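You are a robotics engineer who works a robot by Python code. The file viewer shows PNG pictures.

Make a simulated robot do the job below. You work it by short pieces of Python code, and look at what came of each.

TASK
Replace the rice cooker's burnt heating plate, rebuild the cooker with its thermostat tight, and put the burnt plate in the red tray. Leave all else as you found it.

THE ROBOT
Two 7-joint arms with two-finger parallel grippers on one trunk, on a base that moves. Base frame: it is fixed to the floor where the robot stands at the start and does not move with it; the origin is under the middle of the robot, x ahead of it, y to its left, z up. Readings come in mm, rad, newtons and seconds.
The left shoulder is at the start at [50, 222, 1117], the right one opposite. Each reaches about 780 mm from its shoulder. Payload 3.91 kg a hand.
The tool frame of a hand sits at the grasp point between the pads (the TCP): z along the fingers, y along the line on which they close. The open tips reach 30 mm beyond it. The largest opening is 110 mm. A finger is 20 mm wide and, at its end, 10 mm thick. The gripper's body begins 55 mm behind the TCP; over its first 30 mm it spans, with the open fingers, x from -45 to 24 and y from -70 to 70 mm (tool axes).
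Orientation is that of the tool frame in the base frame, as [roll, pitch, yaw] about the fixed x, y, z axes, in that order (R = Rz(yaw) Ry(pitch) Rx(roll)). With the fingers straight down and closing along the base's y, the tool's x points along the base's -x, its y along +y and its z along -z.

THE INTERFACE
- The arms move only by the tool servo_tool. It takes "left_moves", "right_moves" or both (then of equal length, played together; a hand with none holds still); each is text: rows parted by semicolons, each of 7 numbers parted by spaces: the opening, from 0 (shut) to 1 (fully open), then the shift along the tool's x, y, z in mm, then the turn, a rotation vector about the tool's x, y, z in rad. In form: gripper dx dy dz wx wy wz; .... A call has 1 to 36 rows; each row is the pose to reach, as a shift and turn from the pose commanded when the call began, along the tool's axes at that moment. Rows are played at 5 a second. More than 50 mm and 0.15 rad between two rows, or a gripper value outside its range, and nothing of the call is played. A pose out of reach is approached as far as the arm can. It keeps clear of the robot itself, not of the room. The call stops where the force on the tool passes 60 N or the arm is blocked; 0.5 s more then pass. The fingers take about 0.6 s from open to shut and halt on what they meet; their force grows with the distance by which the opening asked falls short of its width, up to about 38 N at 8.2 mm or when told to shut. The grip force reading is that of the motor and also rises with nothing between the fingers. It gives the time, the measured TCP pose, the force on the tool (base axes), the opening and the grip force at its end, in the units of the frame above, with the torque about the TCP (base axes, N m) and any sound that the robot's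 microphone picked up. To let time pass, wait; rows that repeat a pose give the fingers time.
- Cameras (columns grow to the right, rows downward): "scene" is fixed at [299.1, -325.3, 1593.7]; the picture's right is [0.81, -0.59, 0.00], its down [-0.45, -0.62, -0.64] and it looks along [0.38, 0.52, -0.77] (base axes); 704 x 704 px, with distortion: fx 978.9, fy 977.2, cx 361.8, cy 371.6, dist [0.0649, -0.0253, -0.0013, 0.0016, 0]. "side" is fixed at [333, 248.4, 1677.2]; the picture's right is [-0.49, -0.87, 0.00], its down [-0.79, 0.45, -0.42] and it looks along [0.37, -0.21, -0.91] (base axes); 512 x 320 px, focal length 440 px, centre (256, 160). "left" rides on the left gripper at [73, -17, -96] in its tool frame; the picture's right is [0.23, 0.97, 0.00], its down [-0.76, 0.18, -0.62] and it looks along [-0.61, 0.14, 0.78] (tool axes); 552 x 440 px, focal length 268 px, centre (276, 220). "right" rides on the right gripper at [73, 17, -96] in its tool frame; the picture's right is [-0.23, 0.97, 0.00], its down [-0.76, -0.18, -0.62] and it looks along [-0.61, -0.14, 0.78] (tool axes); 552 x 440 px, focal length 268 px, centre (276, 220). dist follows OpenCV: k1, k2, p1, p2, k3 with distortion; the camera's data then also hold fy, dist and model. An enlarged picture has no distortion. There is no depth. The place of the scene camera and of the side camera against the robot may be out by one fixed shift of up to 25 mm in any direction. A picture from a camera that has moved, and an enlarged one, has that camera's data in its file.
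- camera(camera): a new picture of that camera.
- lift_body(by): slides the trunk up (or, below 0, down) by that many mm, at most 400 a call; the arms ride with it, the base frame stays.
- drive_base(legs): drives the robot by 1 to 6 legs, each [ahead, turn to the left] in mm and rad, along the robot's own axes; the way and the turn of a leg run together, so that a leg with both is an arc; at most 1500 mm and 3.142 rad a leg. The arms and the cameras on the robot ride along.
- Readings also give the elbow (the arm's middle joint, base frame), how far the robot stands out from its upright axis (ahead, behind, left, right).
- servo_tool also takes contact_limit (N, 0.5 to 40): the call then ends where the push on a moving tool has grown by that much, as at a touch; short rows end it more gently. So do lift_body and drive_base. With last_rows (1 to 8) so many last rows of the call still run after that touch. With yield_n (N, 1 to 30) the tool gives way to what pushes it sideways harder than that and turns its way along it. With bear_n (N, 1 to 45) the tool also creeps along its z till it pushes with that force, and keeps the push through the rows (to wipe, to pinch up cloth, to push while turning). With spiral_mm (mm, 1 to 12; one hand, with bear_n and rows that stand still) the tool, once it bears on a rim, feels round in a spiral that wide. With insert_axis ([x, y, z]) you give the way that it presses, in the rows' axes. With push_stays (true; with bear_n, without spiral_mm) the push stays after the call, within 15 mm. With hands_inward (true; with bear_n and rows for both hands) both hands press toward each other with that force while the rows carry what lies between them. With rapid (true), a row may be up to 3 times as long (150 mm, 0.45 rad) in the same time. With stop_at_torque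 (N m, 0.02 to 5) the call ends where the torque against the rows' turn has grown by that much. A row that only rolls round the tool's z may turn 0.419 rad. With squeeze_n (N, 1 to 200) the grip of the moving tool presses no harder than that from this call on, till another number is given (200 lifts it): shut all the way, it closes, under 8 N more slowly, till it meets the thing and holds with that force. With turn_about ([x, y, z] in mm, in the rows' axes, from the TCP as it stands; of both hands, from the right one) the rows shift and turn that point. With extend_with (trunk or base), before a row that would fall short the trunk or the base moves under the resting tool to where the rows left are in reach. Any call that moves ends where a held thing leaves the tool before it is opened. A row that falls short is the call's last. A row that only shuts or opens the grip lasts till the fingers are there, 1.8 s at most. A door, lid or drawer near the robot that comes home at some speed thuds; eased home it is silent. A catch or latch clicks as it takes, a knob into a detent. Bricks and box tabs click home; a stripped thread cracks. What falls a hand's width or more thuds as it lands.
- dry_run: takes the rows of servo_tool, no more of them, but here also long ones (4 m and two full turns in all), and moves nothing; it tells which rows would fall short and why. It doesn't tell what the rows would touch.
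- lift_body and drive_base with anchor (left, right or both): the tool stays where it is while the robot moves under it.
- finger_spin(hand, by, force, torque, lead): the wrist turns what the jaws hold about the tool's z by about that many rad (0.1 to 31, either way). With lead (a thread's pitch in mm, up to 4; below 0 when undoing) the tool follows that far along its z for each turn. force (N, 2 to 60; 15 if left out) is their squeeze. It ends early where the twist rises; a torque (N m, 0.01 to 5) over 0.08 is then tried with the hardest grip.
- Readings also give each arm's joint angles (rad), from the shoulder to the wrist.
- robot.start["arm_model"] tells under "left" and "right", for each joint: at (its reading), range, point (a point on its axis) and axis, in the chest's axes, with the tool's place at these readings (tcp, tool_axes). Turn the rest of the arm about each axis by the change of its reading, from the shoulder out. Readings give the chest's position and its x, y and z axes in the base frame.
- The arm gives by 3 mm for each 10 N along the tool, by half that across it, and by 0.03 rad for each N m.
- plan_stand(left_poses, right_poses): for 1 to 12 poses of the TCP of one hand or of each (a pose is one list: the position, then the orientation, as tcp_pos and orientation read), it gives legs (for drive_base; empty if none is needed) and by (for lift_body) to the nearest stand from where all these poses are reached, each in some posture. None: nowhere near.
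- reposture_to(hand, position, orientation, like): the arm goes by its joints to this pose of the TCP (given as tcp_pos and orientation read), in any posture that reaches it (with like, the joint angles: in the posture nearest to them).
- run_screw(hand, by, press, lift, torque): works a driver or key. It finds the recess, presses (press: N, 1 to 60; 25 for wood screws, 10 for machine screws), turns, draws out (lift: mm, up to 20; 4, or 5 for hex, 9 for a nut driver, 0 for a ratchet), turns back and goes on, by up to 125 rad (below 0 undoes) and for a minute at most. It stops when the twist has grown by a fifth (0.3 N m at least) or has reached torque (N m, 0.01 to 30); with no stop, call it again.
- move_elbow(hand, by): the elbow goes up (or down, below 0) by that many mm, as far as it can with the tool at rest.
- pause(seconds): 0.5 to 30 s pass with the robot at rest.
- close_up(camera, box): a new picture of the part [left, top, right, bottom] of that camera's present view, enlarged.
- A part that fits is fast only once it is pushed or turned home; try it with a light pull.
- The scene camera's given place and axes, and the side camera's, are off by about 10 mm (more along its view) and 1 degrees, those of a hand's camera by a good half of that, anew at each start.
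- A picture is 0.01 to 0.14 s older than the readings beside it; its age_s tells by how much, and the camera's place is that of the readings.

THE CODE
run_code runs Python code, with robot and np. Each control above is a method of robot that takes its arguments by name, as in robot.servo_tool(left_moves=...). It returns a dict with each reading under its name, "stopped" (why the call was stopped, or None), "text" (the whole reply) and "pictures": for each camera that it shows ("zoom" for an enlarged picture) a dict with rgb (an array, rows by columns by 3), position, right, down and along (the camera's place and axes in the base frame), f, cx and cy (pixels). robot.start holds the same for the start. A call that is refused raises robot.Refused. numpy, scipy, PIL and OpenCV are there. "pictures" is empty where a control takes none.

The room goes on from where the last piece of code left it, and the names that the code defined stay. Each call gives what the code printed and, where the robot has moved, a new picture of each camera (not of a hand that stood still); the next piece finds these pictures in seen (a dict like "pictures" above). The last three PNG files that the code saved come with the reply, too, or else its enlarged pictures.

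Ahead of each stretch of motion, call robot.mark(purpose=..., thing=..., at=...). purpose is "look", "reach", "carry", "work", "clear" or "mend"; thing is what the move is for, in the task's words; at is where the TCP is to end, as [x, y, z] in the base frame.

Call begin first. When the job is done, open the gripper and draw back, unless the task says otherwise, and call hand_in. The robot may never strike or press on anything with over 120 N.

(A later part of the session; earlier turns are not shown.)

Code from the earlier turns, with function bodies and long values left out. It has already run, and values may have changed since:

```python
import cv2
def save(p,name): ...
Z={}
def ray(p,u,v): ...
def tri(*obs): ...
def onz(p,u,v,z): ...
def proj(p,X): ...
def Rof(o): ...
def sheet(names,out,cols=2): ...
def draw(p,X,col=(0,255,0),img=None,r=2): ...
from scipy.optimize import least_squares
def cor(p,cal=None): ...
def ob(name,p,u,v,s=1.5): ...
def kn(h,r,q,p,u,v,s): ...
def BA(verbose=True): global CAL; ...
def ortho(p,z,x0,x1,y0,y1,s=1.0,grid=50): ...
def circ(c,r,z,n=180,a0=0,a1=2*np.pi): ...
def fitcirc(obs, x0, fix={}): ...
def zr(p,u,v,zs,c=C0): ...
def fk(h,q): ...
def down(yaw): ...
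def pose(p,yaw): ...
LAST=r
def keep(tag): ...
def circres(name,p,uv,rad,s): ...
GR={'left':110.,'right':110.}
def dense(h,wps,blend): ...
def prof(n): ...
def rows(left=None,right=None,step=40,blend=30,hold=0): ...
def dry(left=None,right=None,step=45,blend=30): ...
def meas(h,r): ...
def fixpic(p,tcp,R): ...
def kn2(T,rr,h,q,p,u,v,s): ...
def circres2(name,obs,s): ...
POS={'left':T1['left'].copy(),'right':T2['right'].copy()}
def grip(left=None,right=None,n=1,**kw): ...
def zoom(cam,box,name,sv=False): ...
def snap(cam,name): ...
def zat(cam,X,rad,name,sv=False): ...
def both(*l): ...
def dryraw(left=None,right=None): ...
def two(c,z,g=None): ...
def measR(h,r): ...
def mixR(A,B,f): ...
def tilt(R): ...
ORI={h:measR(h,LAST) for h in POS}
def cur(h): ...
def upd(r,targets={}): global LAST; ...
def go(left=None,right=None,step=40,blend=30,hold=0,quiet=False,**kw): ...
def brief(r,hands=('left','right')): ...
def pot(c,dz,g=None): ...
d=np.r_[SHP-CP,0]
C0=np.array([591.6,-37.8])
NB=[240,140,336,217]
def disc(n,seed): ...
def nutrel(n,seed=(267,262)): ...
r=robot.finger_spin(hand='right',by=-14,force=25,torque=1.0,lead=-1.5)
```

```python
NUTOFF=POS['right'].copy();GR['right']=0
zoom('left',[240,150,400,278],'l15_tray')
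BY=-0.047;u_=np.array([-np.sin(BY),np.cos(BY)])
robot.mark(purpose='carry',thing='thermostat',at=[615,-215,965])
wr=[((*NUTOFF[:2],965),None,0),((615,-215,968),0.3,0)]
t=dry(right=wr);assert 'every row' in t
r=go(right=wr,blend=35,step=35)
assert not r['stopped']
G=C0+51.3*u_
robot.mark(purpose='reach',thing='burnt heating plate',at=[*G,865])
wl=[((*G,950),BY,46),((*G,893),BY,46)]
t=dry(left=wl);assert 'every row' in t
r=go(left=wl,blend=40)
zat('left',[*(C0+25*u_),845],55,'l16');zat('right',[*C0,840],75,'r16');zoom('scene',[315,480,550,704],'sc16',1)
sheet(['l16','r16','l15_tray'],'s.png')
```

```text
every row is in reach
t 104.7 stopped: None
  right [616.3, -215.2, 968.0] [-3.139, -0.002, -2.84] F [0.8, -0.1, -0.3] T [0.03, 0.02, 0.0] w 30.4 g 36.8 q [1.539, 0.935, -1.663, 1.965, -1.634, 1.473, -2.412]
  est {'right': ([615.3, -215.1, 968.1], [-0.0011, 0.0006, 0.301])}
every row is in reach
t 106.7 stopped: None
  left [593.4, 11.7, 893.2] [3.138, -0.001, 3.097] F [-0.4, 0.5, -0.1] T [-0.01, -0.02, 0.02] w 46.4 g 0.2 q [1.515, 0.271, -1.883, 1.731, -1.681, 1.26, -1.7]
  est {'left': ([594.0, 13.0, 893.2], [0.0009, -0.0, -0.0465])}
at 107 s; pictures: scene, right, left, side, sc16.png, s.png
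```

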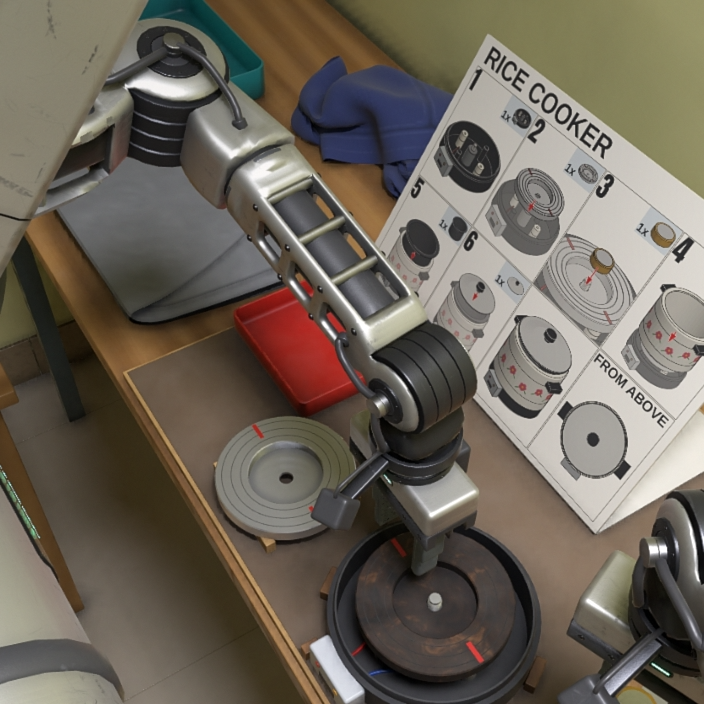

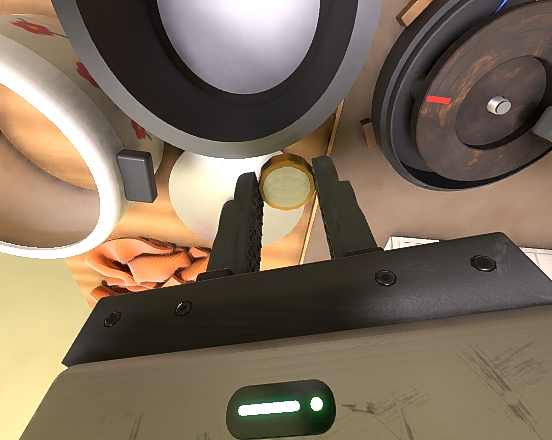

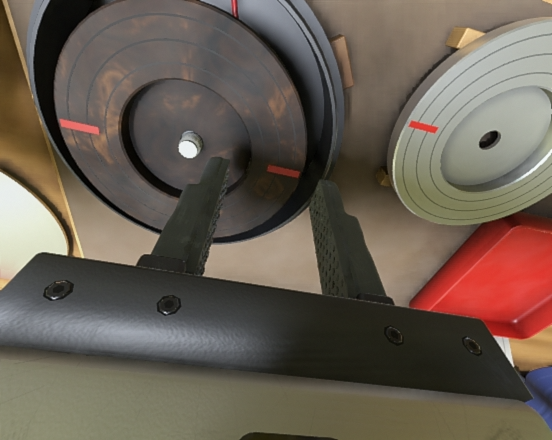

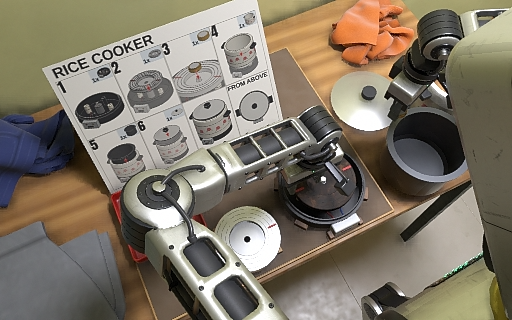

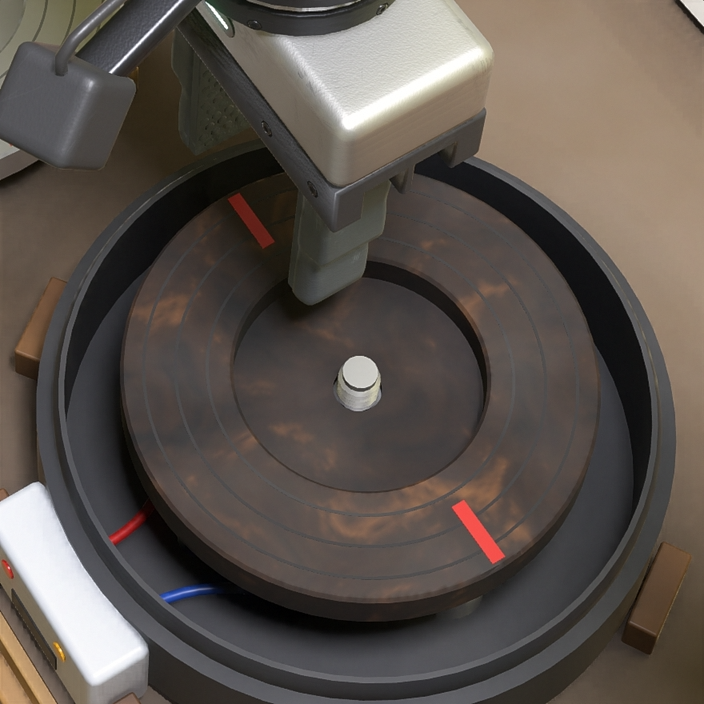

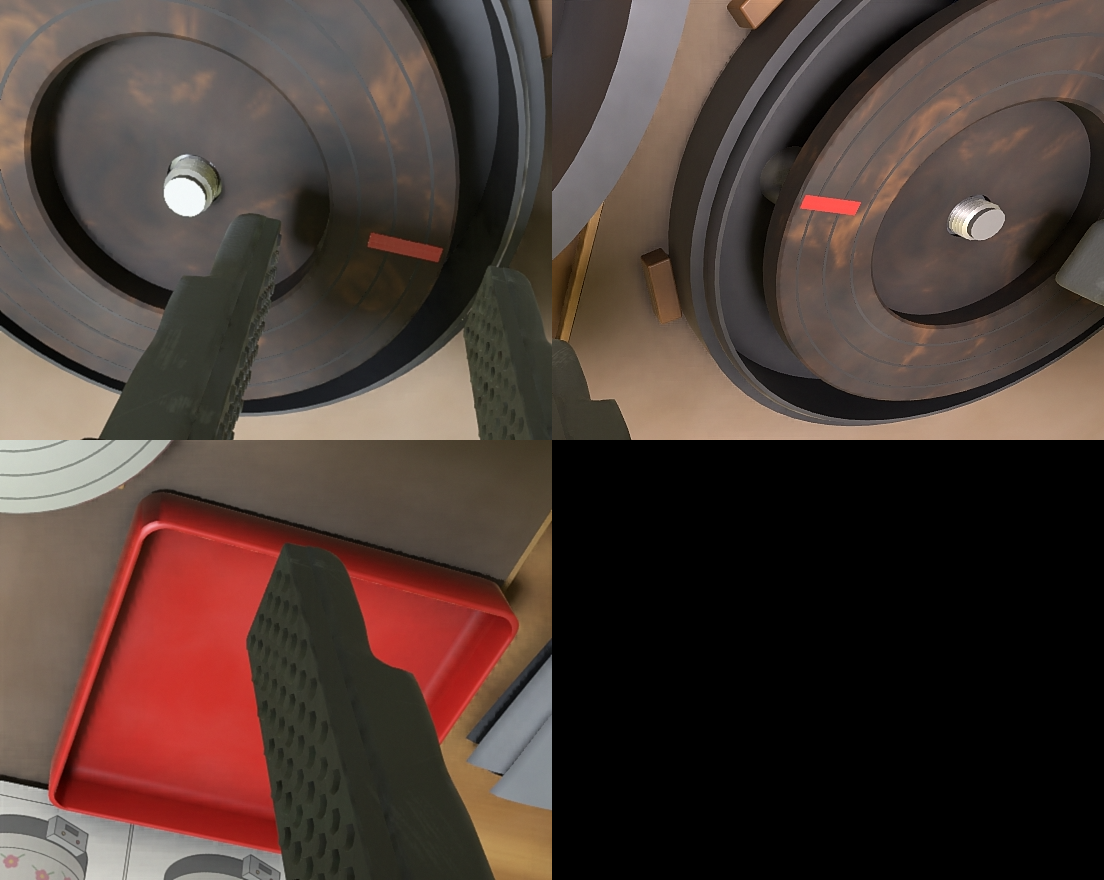

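```python
print('stud',tri((cor(Z['l16']),185,196),(cor(Z['r16']),436,224),(cor(Z['sc16']),360,372)))
print('tray',[tri((cor(Z['sc_tray']),*a),(cor(Z['sd_tray']),*b),(cor(Z['l15_tray']),*c)) for a,b,c in [((263,567),(384,211),(143,85)),((48,276),(192,294),(514,178)),((416,123),(122,113),(55,361))]])
sheet([ortho(Z['sc_tray'],808,600,820,190,410,2.5,20),ortho(Z['l15_tray'],808,600,820,190,410,2.5,20)],'tray.png')
def redblobs(n,minA=30):
    im=Z[n]['rgb'].astype(float);m=((im[...,0]>1.9*im[...,1])&(im[...,0]>1.9*im[...,2])&(im[...,0]>85)).astype(np.uint8)
    k,lab,stt,cen=cv2.connectedComponentsWithStats(m);return [(cen[i].round(1).tolist(),int(stt[i,4])) for i in range(1,k) if stt[i,4]>minA]
zat('left',[*(C0+56.5*u_),844],22,'l16a');zat('left',[*(C0-56.5*u_),844],22,'l16b')
for n in('l16a','l16b','sc16','r16'):
    print(n,[(onz(cor(Z[n]),*c,844).round(2).tolist(),a) for c,a in redblobs(n,200)])
NP=np.array([563.9,158.7])
zat('left',[*(NP-30*u_),819],50,'l16n')
print([(onz(cor(Z['l16n']),*c,819.5).round(2).tolist(),a) for c,a in redblobs('l16n',200)])
sheet(['l16a','l16b','l16n'],'s.png')
```

```text
stud (array([592. , -36.6, 842.4]), [0.3, 0.5, 0.8])
tray [(array([621.4, 222.6, 817.9]), [2.3, 4.7, 3.0]), (array([628.9, 371.4, 818.9]), [2.1, 1.1, 1.0]), (array([730.2, 287.1, 889.8]), [12.3, 70.5, 81.0])]
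l16a [([594.6, 20.25, 844.0], 6705)]
l16b [([588.96, -92.93, 844.0], 7902)]
sc16 [([595.24, 19.27, 844.0], 745), ([589.3, -93.81, 844.0], 1114), ([510.03, -39.09, 844.0], 385)]
r16 [([588.62, -93.19, 844.0], 854)]
[([560.49, 102.78, 819.5], 1543)]
at 107 s; pictures: tray.png, s.png
```

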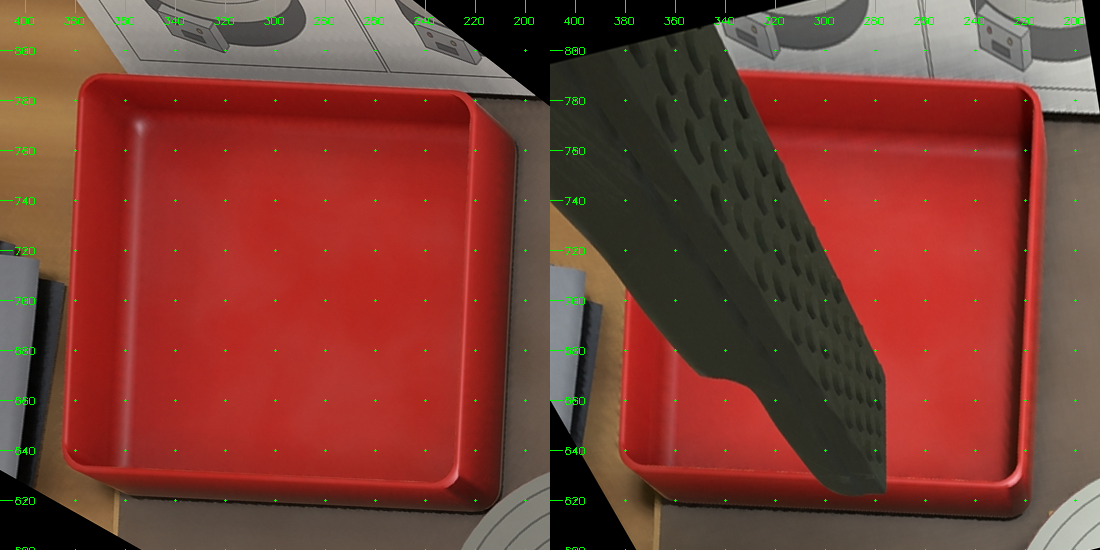

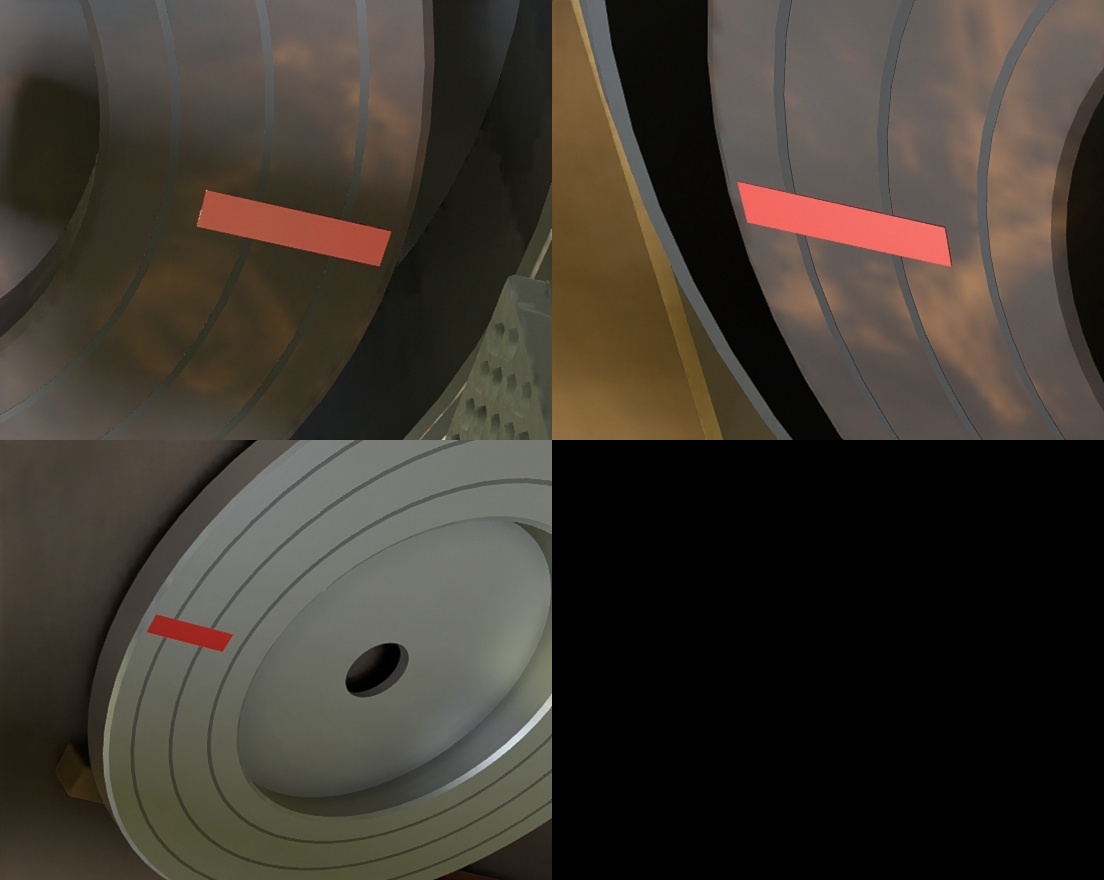

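```python
BY=-0.050;u_=np.array([-np.sin(BY),np.cos(BY)]);CB=np.array([591.8,-36.4])
G=CB+51.3*u_
r=go(left=[((*G,865.3),BY,43)],step=8,contact_limit=6)
assert not r['stopped']
r=grip(left=0,n=2)
PLG=POS['left'].copy();PLR=ORI['left'].copy();PLQ=LAST['left_joint angles']
LB1=[20,110,130,198];LB2=[245,150,345,230];LB3=[125,120,235,208]
snap('left','l17_full');zoom('left',LB1,'l17b');zoom('left',LB2,'l17a');zoom('left',LB3,'l17c');zat('right',[*C0,840],75,'r17');zoom('scene',[315,480,550,704],'sc17')
robot.mark(purpose='carry',thing='burnt heating plate',at=[668,335,835])
r=go(left=[(PLG+[0,0,24],BY,None)],step=3,contact_limit=18)
zoom('left',LB3,'l18c');zat('right',[*C0,840],75,'r18')
sheet(['l17a','l17b','l17c','l18c','r17','r18'],'s.png')
```

```text
t 108.6 stopped: None
  left [593.8, 15.7, 864.7] [3.141, 0.0, 3.094] F [0.2, 0.1, -0.7] T [-0.03, 0.05, -0.01] w 43.7 g 0.2 q [1.464, 0.265, -1.916, 1.7, -1.731, 1.216, -1.705]
  est {'left': ([594.2, 14.9, 865.5], [-0.0002, -0.0003, -0.0489])}
t 109.3 stopped: None
  left [593.4, 15.3, 865.0] [3.141, 0.001, 3.092] F [0.2, 0.0, 0.1] T [0.04, -0.13, 0.03] w 33.0 g 37.8 q [1.464, 0.265, -1.916, 1.702, -1.731, 1.216, -1.709]
t 112.8 stopped: None
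  left [592.3, 15.4, 889.6] [3.141, 0.0, 3.092] F [-1.2, 0.4, -3.9] T [0.21, 0.02, 0.02] w 33.0 g 38.0 q [1.504, 0.283, -1.887, 1.74, -1.693, 1.253, -1.703]
  est {'left': ([593.4, 15.2, 889.4], [-0.0, 0.0007, -0.0498])}
at 113 s; pictures: scene, left, side, s.png
```

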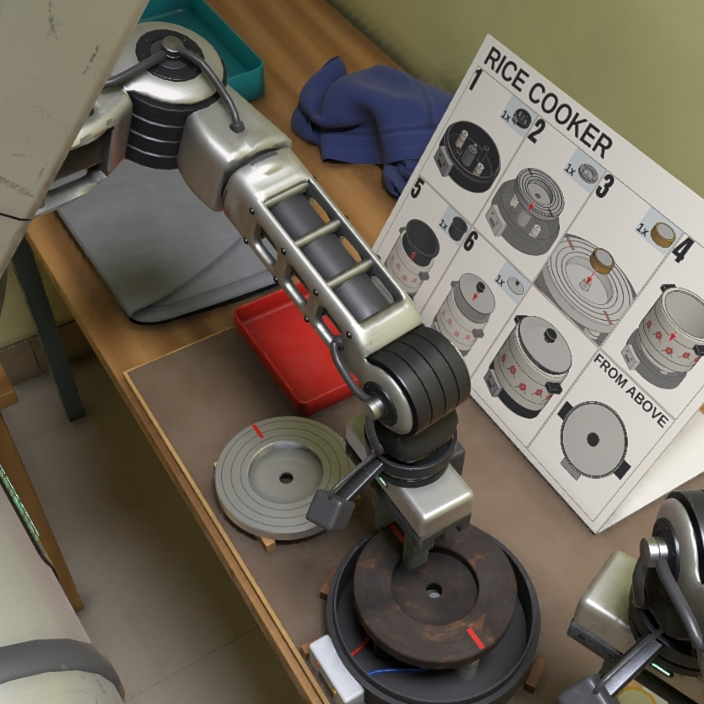

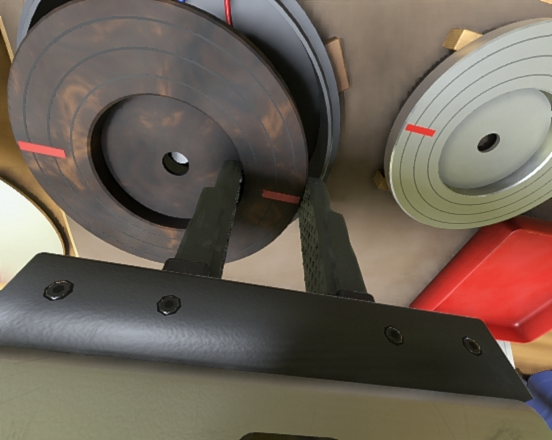

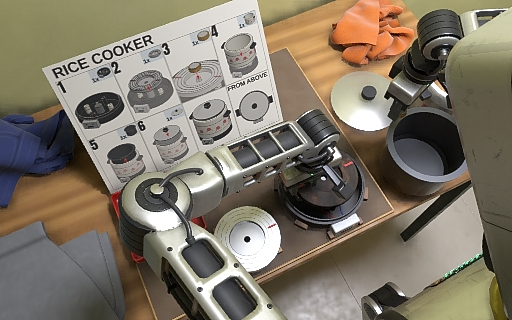

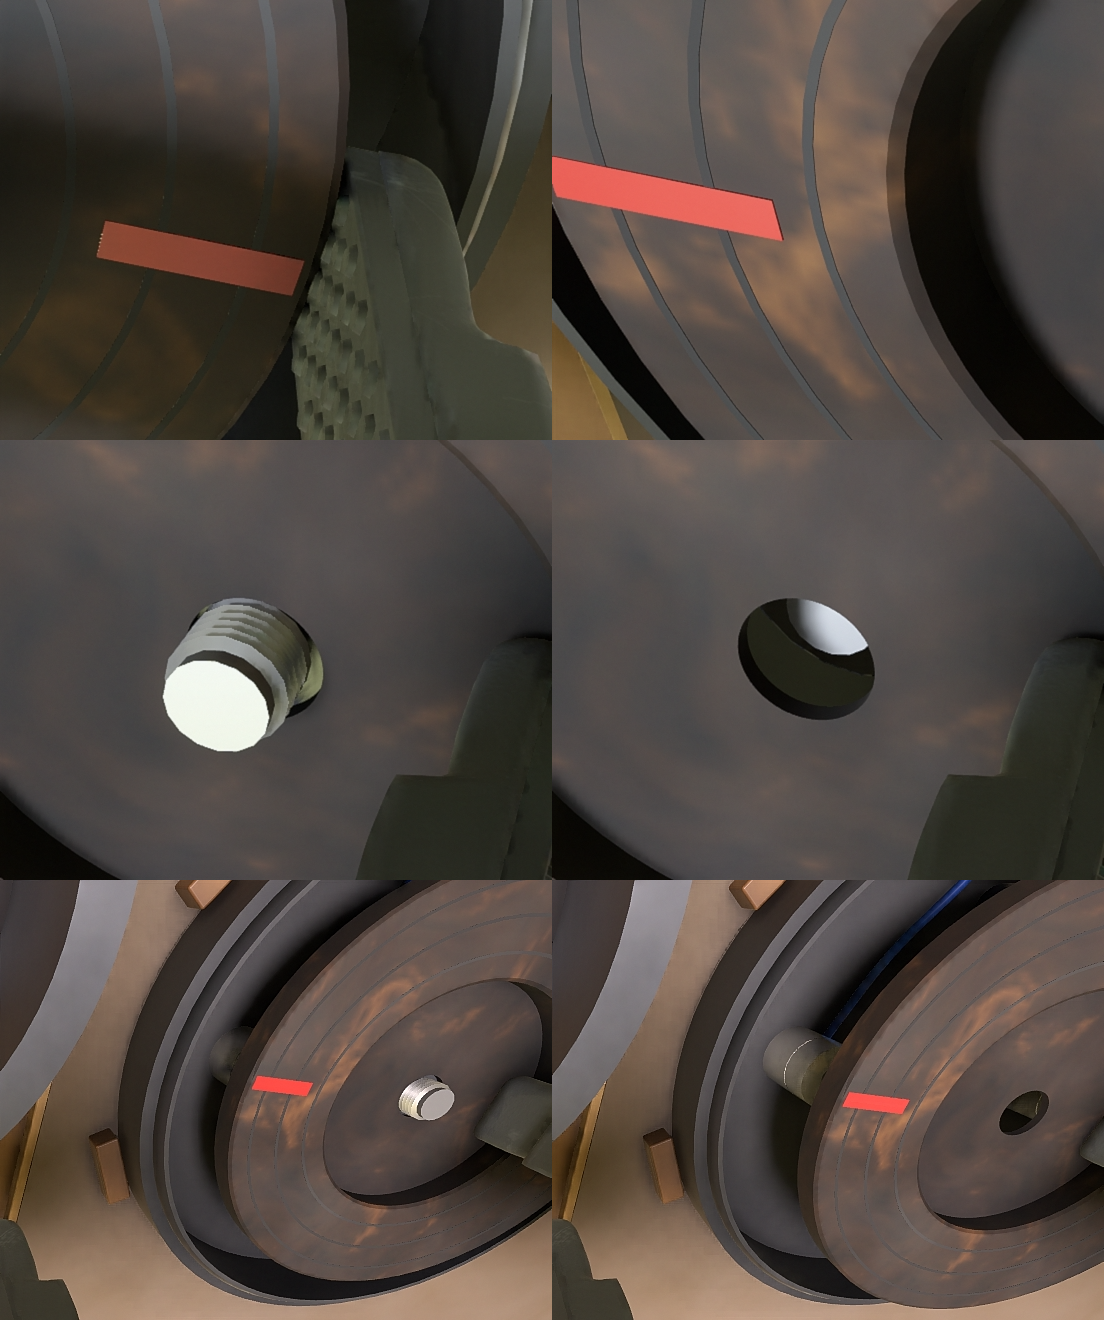

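```python
LB1=[0,110,110,198]
zoom('left',LB1,'l18b');zoom('left',LB2,'l18a');snap('left','l18_full');zoom('scene',[315,480,550,704],'sc18');PL18=POS['left'].copy();Q18=LAST['left_joint angles']
TC=np.array([704,298.5]);TY=0.735;TG=TC+51.3*np.array([-np.sin(TY),np.cos(TY)])
wl=[((*PLG[:2],945),BY,None),((*TG,935),TY,None),((*TG,865),TY,None)]
t=dry(left=wl);assert 'every row' in t
r=go(left=wl,step=35,blend=40)
zoom('scene',[315,480,550,704],'sc19',1);zat('right',[*C0,825],75,'r19',1);zoom('scene',[220,220,440,440],'sc19t',1)
```

```text
every row is in reach
t 117.5 stopped: None
  left [670.1, 336.7, 865.6] [-3.141, 0.002, -2.408] F [0.0, 0.6, -3.3] T [0.17, 0.12, -0.01] w 33.0 g 38.0 q [1.491, 0.991, -1.929, 1.545, -1.607, 1.147, -1.838]
  est {'left': ([669.6, 336.4, 865.3], [0.0003, 0.0004, 0.7342])}
at 118 s; pictures: scene, left, side, sc19.png, r19.png, sc19t.png
```

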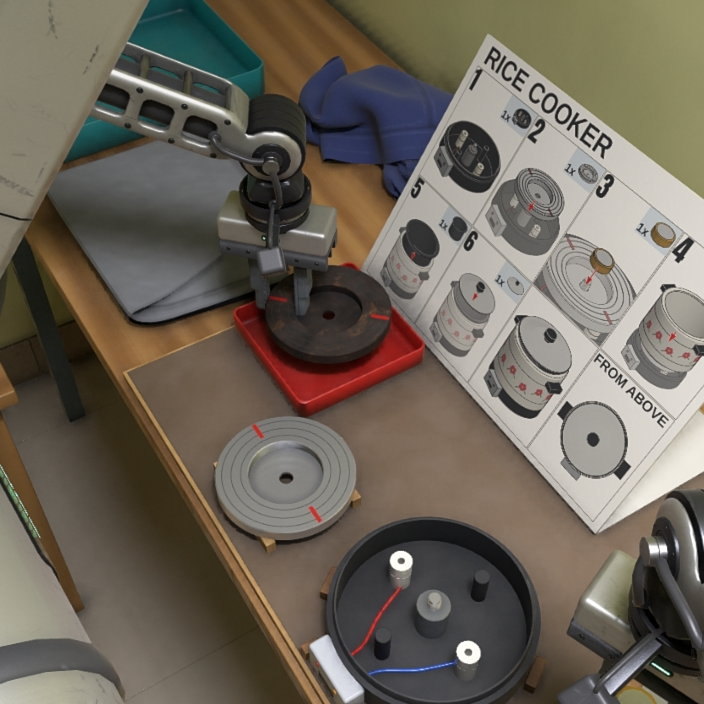

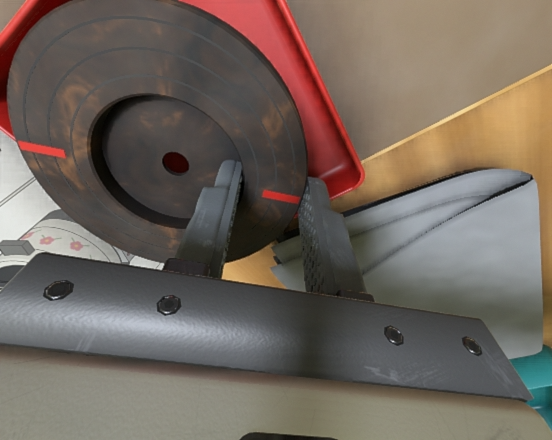

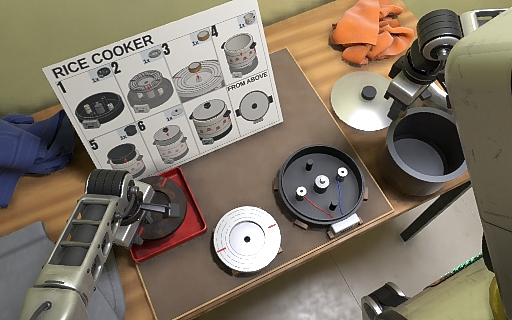

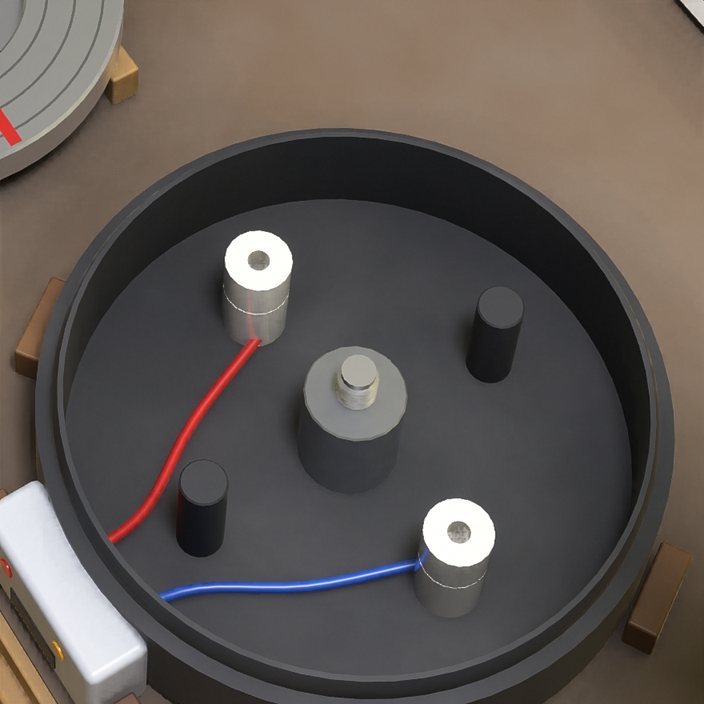

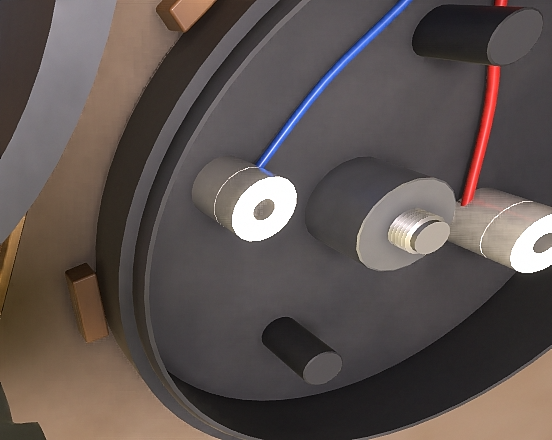

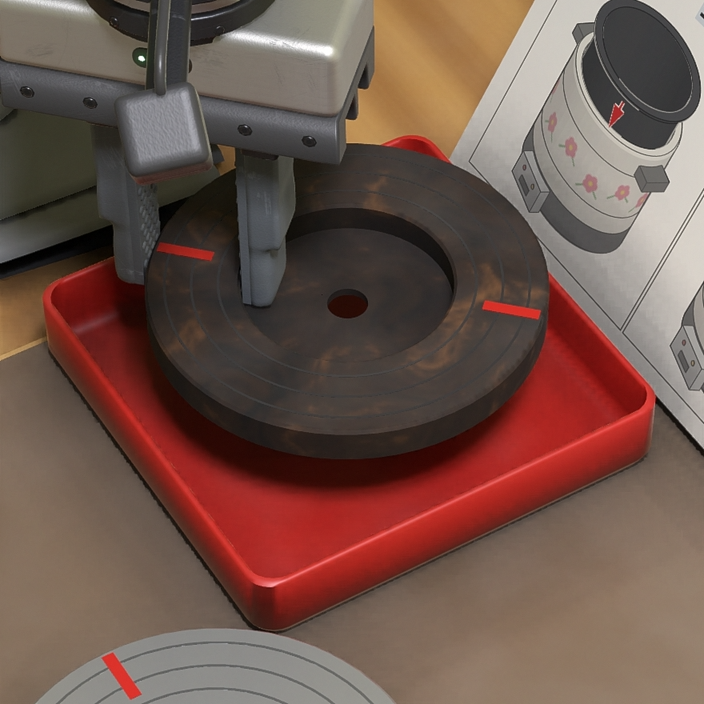

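```python
zoom('side',[285,155,360,210],'sd19');zoom('side',[195,195,300,285],'sd19p')
r=go(left=[((*TG,812),TY,None)],step=4,contact_limit=5)
zoom('scene',[220,220,440,440],'sc20t',1);save(Z['sd19'],'sd19.png')
```

```text
t 119.8 stopped: stopped in row 9 (left hand): the force on the tool changed by as much as was asked; the commanded pose now lies on the row's line, as far along as the tool got
  left [670.3, 335.1, 840.9] [-3.141, 0.002, -2.408] F [-1.0, -1.0, -2.2] T [0.12, 0.15, 0.01] w 33.0 g 37.8 q [1.436, 0.963, -1.932, 1.499, -1.62, 1.094, -1.845]
  est {'left': ([670.5, 335.3, 841.7], [-0.0002, -0.0004, 0.7343])}
at 120 s; pictures: scene, left, side, sc20t.png, sd19.png
```

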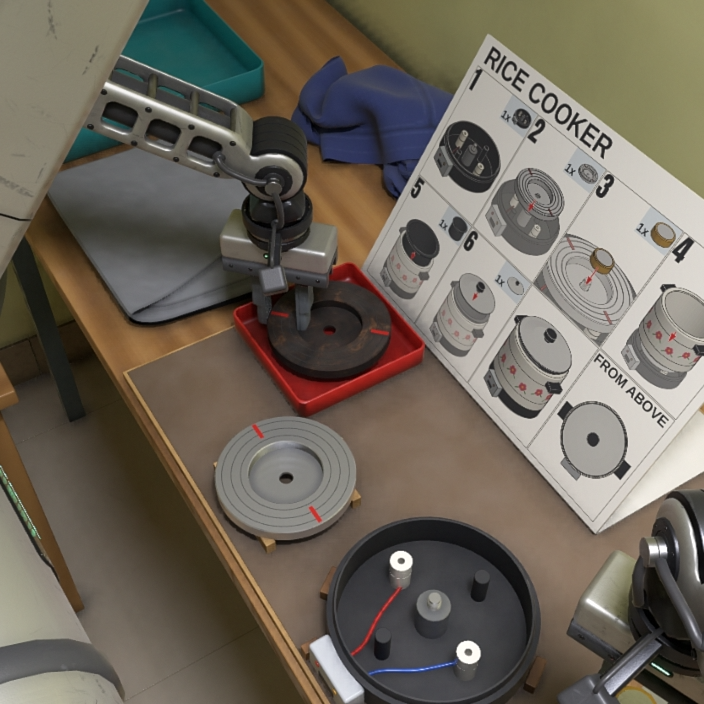

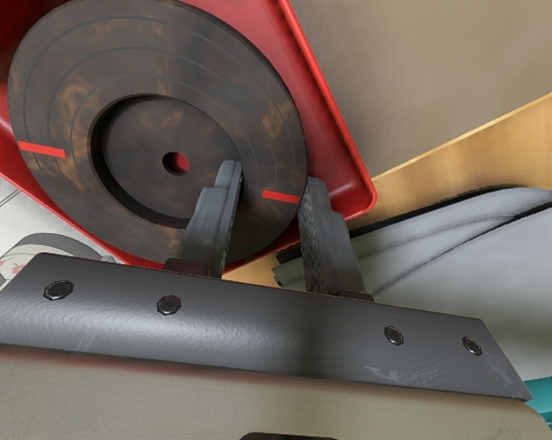

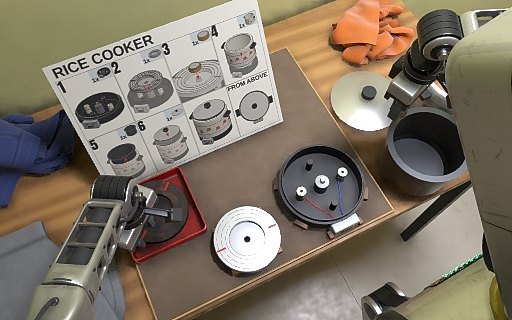

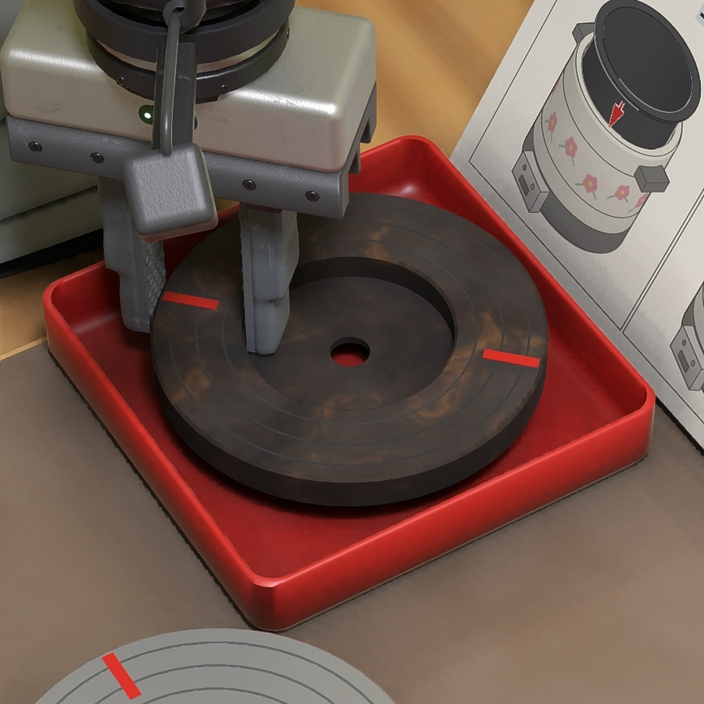

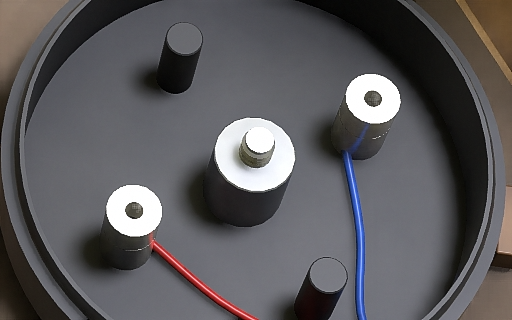

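```python
mv='; '.join('0 0 0 -0.3 0 %.3f 0'%(-a) for a in (0.03,0.08,0.13,0.18,0.22,0.25,0.27,0.285,0.30,0.315))
r=robot.servo_tool(left_moves=mv,turn_about=[0,0,55],contact_limit=5);upd(r);brief(r,['left']);print(POS['left'],tilt(ORI['left']),np.arccos(-ORI['left'][2,2]))
zoom('scene',[220,220,440,440],'sc21t',1)
for n,a,b,c in (('sockL',(259,260),(134,210),(543,242)),('sockR',(459,532),(373,98),(263.5,208.5)),('stud',(359,371),(259,140),(432,238))):
    print(n,tri((cor(Z['sc19']),*a),(cor(Z['sd19']),*b),(cor(Z['r19']),*c)))
```

```text
t 122.5 stopped: stopped in row 10 (left hand): the force on the tool changed by as much as was asked; the commanded pose now lies on the row's line, as far along as the tool got
  left [660.2, 325.6, 840.0] [-3.135, 0.284, -2.407] F [-0.7, 0.7, -1.5] T [-0.08, 0.2, -0.06] w 33.0 g 38.5 q [1.45, 0.995, -2.004, 1.759, -2.079, 1.077, -1.424]
[659.652 325.732 840.796] [ 0.185 -0.217  0.713] 0.2844751560933266
sockL (array([594.2,  13.1, 830.3]), [0.4, 0.4, 0.7])
sockR (array([589.8, -86.7, 830.2]), [0.4, 0.5, 0.7])
stud (array([592. , -36.6, 843.1]), [0.4, 0.3, 0.5])
at 122 s; pictures: scene, left, side, sc21t.png
```

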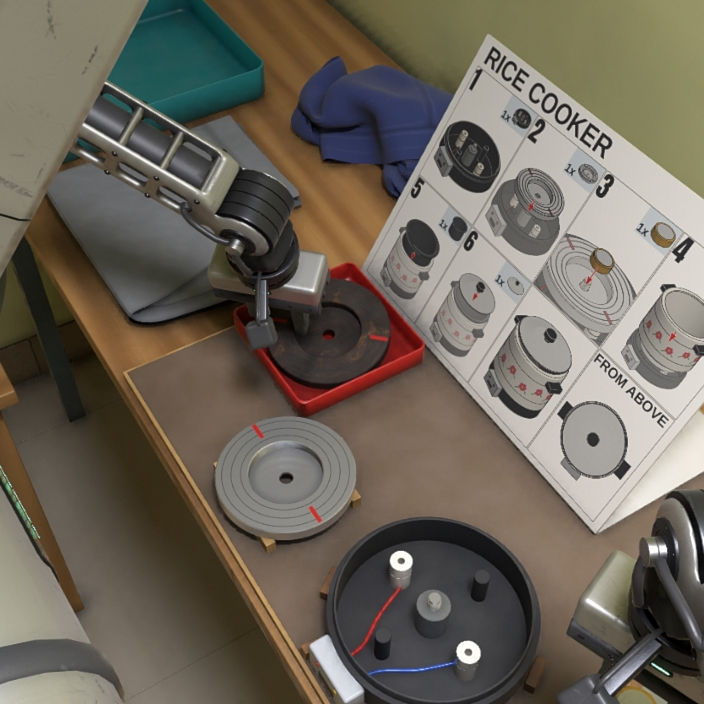

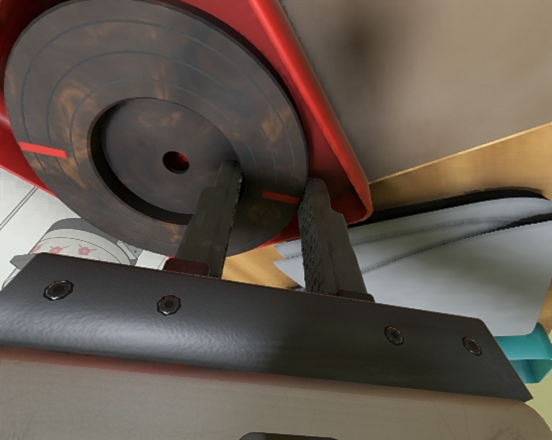

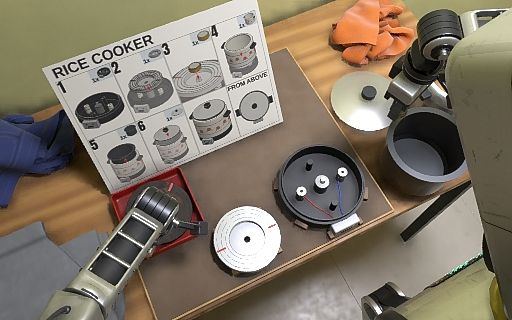

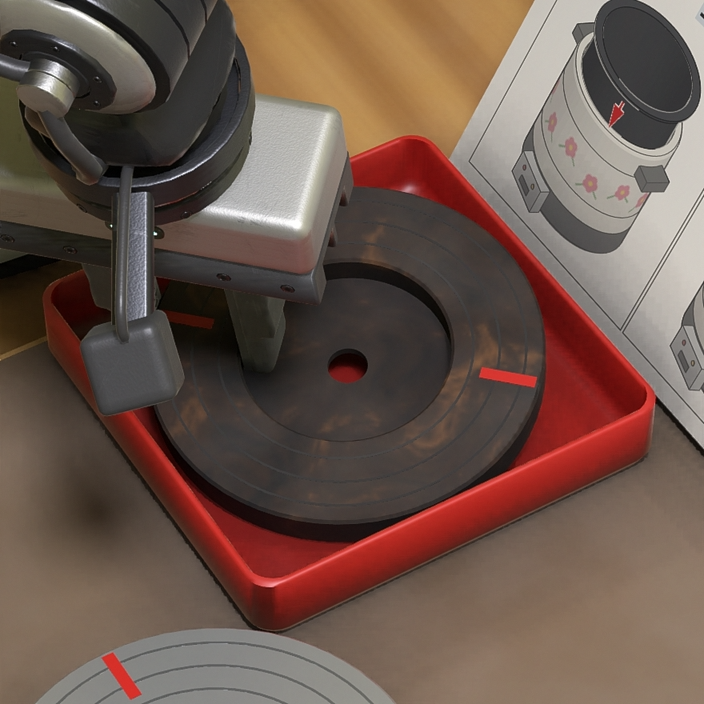

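```python
p,R=cur('left')
robot.mark(purpose='clear',thing='burnt heating plate',at=list(p-50*R[:,2]))
r=grip(left=42)
NP=np.array([563.5,159.0]);NYW=-0.046;un=np.array([-np.sin(NYW),np.cos(NYW)]);NG=NP+51.3*un
robot.mark(purpose='reach',thing='new heating plate',at=[*NG,841])
wl=[(p-60*R[:,2],R,42),((*NG,905),NYW,45),((*NG,866),NYW,45)]
t=dry(left=wl);assert 'every row' in t
r=go(left=wl,blend=30)
zat('left',[*(NP+56.5*un),819.5],22,'l22a');zat('left',[*(NP-56.5*un),819.5],22,'l22b');zat('left',[*NP,809],22,'l22c')
M=[]
for n in('l22a','l22b'):
    b=redblobs(n,1000);print(b);M.append(onz(cor(Z[n]),*min(b,key=lambda x:np.hypot(x[0][0]-276,x[0][1]-220))[0],819.5))
M=np.array(M);d=M[0]-M[1];print(M,M.mean(0),np.linalg.norm(d),-np.arctan2(d[0],d[1]))
sheet(['l22a','l22b','l22c'],'s.png')
```

```text
t 123.0 stopped: None
  left [661.8, 324.6, 841.4] [-3.137, 0.301, -2.409] F [-0.7, -1.1, 2.3] T [-0.04, 0.0, -0.03] w 41.6 g 0.1 q [1.449, 0.991, -2.005, 1.763, -2.101, 1.08, -1.407]
every row is in reach
t 126.0 stopped: None
  left [565.1, 211.3, 865.9] [3.138, -0.004, 3.098] F [-0.3, 0.3, 0.4] T [0.02, -0.03, 0.03] w 44.7 g 0.1 q [1.497, 0.922, -2.0, 2.056, -1.852, 1.171, -1.981]
  est {'left': ([565.6, 210.3, 866.0], [0.0012, 0.0014, -0.0447])}
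[]
Traceback (most recent call last):
  File "code49", line 13, in <module>
    b=redblobs(n,1000);print(b);M.append(onz(cor(Z[n]),*min(b,key=lambda x:np.hypot(x[0][0]-276,x[0][1]-220))[0],819.5))
                                                        ~~~^^^^^^^^^^^^^^^^^^^^^^^^^^^^^^^^^^^^^^^^^^^^^^^^^^
ValueError: min() iterable argument is empty
at 126 s; pictures: scene, left, side, 198_zoom.png, 200_zoom.png, 202_zoom.png
```

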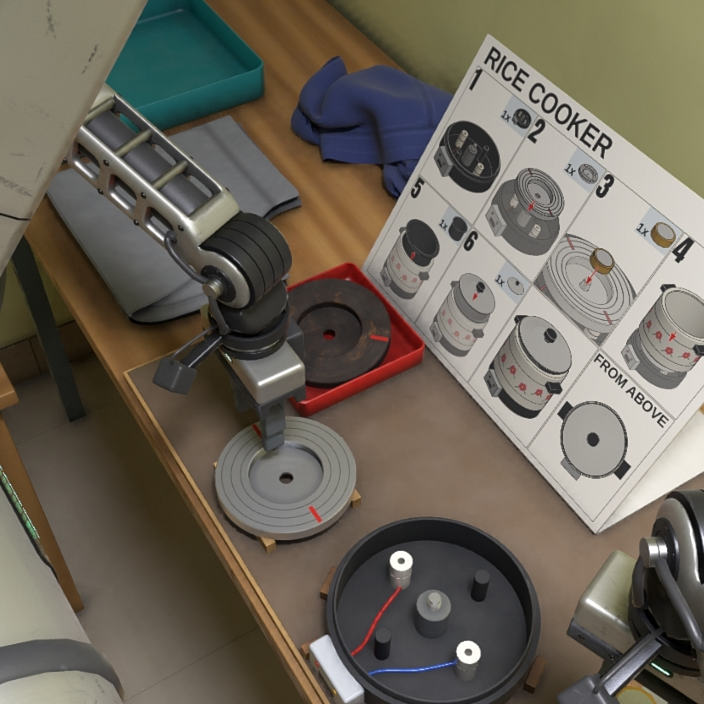

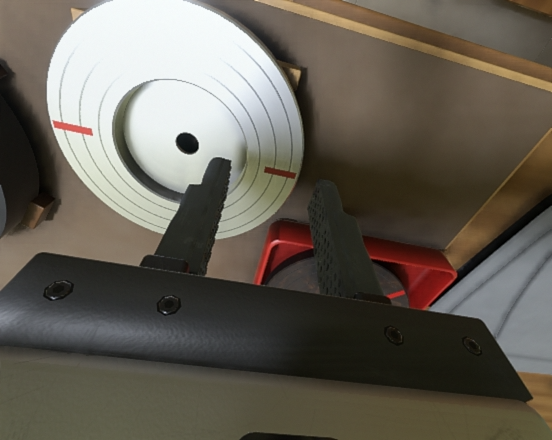

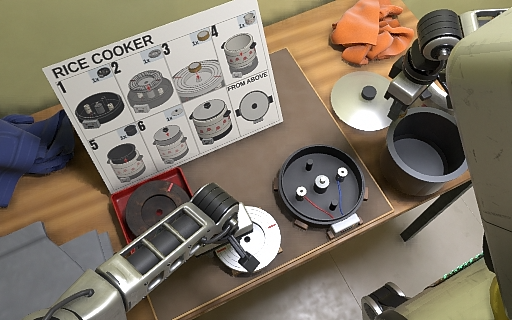

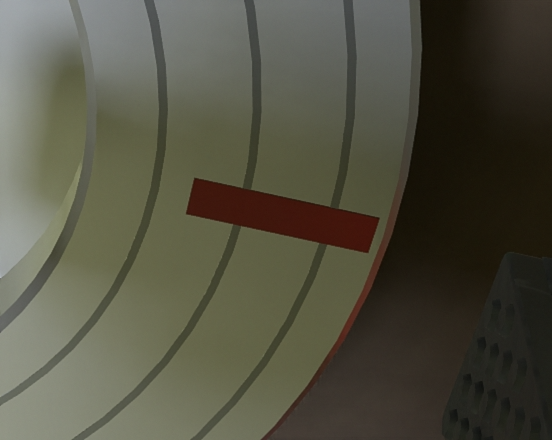

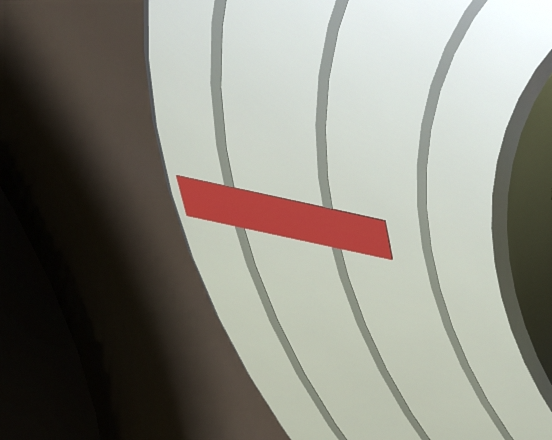

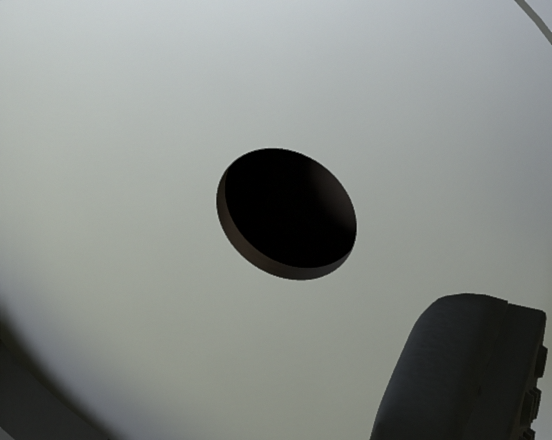

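```python
def redblobs(n,minA=30):
    im=Z[n]['rgb'].astype(float);m=((im[...,0]>1.8*im[...,1])&(im[...,0]>1.8*im[...,2])&(im[...,0]>40)).astype(np.uint8)
    m=cv2.morphologyEx(m,cv2.MORPH_OPEN,np.ones((3,3),np.uint8))
    k,lab,stt,cen=cv2.connectedComponentsWithStats(m);return [(cen[i].round(1).tolist(),int(stt[i,4])) for i in range(1,k) if stt[i,4]>minA]
def mark(n): return min(redblobs(n,2500),key=lambda x:np.hypot(x[0][0]-240,x[0][1]-220))[0]
M=np.array([onz(cor(Z[n]),*mark(n),819.5) for n in('l22a','l22b')]);d=M[0]-M[1];print(M,M.mean(0),np.linalg.norm(d),-np.arctan2(d[0],d[1]))
NP=M.mean(0)[:2];NYW=-np.arctan2(d[0],d[1]);un=np.array([-np.sin(NYW),np.cos(NYW)]);NG=NP+51.3*un
assert np.linalg.norm(NP-[563.5,159])<2.5 and abs(NYW+0.048)<0.015
r=go(left=[((*NG,840.9),NYW,43)],step=8,contact_limit=6)
assert not r['stopped']
r=grip(left=0,n=2)
NPG=POS['left'].copy()
robot.mark(purpose='carry',thing='new heating plate',at=list(PLG))
wl=[((*NG,925),NYW,None),((*PLG[:2],925),BY,None),((*PLG[:2],893),BY,None)]
t=dry(left=wl);assert 'every row' in t
assert 31<LAST['left_width']<35
r=go(left=wl,step=30,blend=25)
zoom('left',LB1,'l23b');zoom('left',LB2,'l23a');zoom('left',LB3,'l23c');snap('left','l23_full');zoom('scene',[315,480,550,704],'sc23');zat('right',[*C0,840],75,'r23')
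for n in('l18a','l23a','l18b','l23b'): print(n,mark(n))
sheet(['l18c','l23c','r18','r23'],'s.png')
```

```text
[[565.321 215.732 819.5  ]
 [560.411 103.147 819.5  ]] [562.866 159.439 819.5  ] 112.69160095445518 -0.04358187297465798
t 127.5 stopped: None
  left [566.3, 210.2, 840.5] [3.138, -0.006, 3.1] F [0.3, 0.3, -0.7] T [0.01, -0.01, 0.02] w 41.9 g 0.0 q [1.438, 0.894, -2.018, 2.007, -1.901, 1.124, -1.974]
  est {'left': ([565.2, 210.5, 840.6], [0.0015, 0.0021, -0.0429])}
t 128.3 stopped: None
  left [566.1, 210.2, 840.5] [3.138, -0.007, 3.098] F [-1.2, 0.5, 0.5] T [-0.02, 0.01, -0.05] w 32.9 g 38.1 q [1.438, 0.895, -2.018, 2.007, -1.901, 1.124, -1.977]
every row is in reach
t 131.3 stopped: None
  left [595.0, 16.6, 892.4] [3.138, -0.002, 3.092] F [0.0, 0.0, -4.1] T [0.22, -0.03, -0.02] w 32.9 g 37.9 q [1.504, 0.286, -1.873, 1.74, -1.691, 1.271, -1.709]
  est {'left': ([594.2, 15.5, 892.4], [0.0015, 0.0008, -0.0502])}
Traceback (most recent call last):
  File "code50", line 20, in <module>
    for n in('l18a','l23a','l18b','l23b'): print(n,mark(n))
                                                   ~~~~^^^
  File "code50", line 6, in mark
    def mark(n): return min(redblobs(n,2500),key=lambda x:np.hypot(x[0][0]-240,x[0][1]-220))[0]
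                        ~~~^^^^^^^^^^^^^^^^^^^^^^^^^^^^^^^^^^^^^^^^^^^^^^^^^^^^^^^^^^^^^^^^^
ValueError: min() iterable argument is empty
at 131 s; pictures: scene, left, side, 210_zoom.png, 212_zoom.png, 214_zoom.png
```

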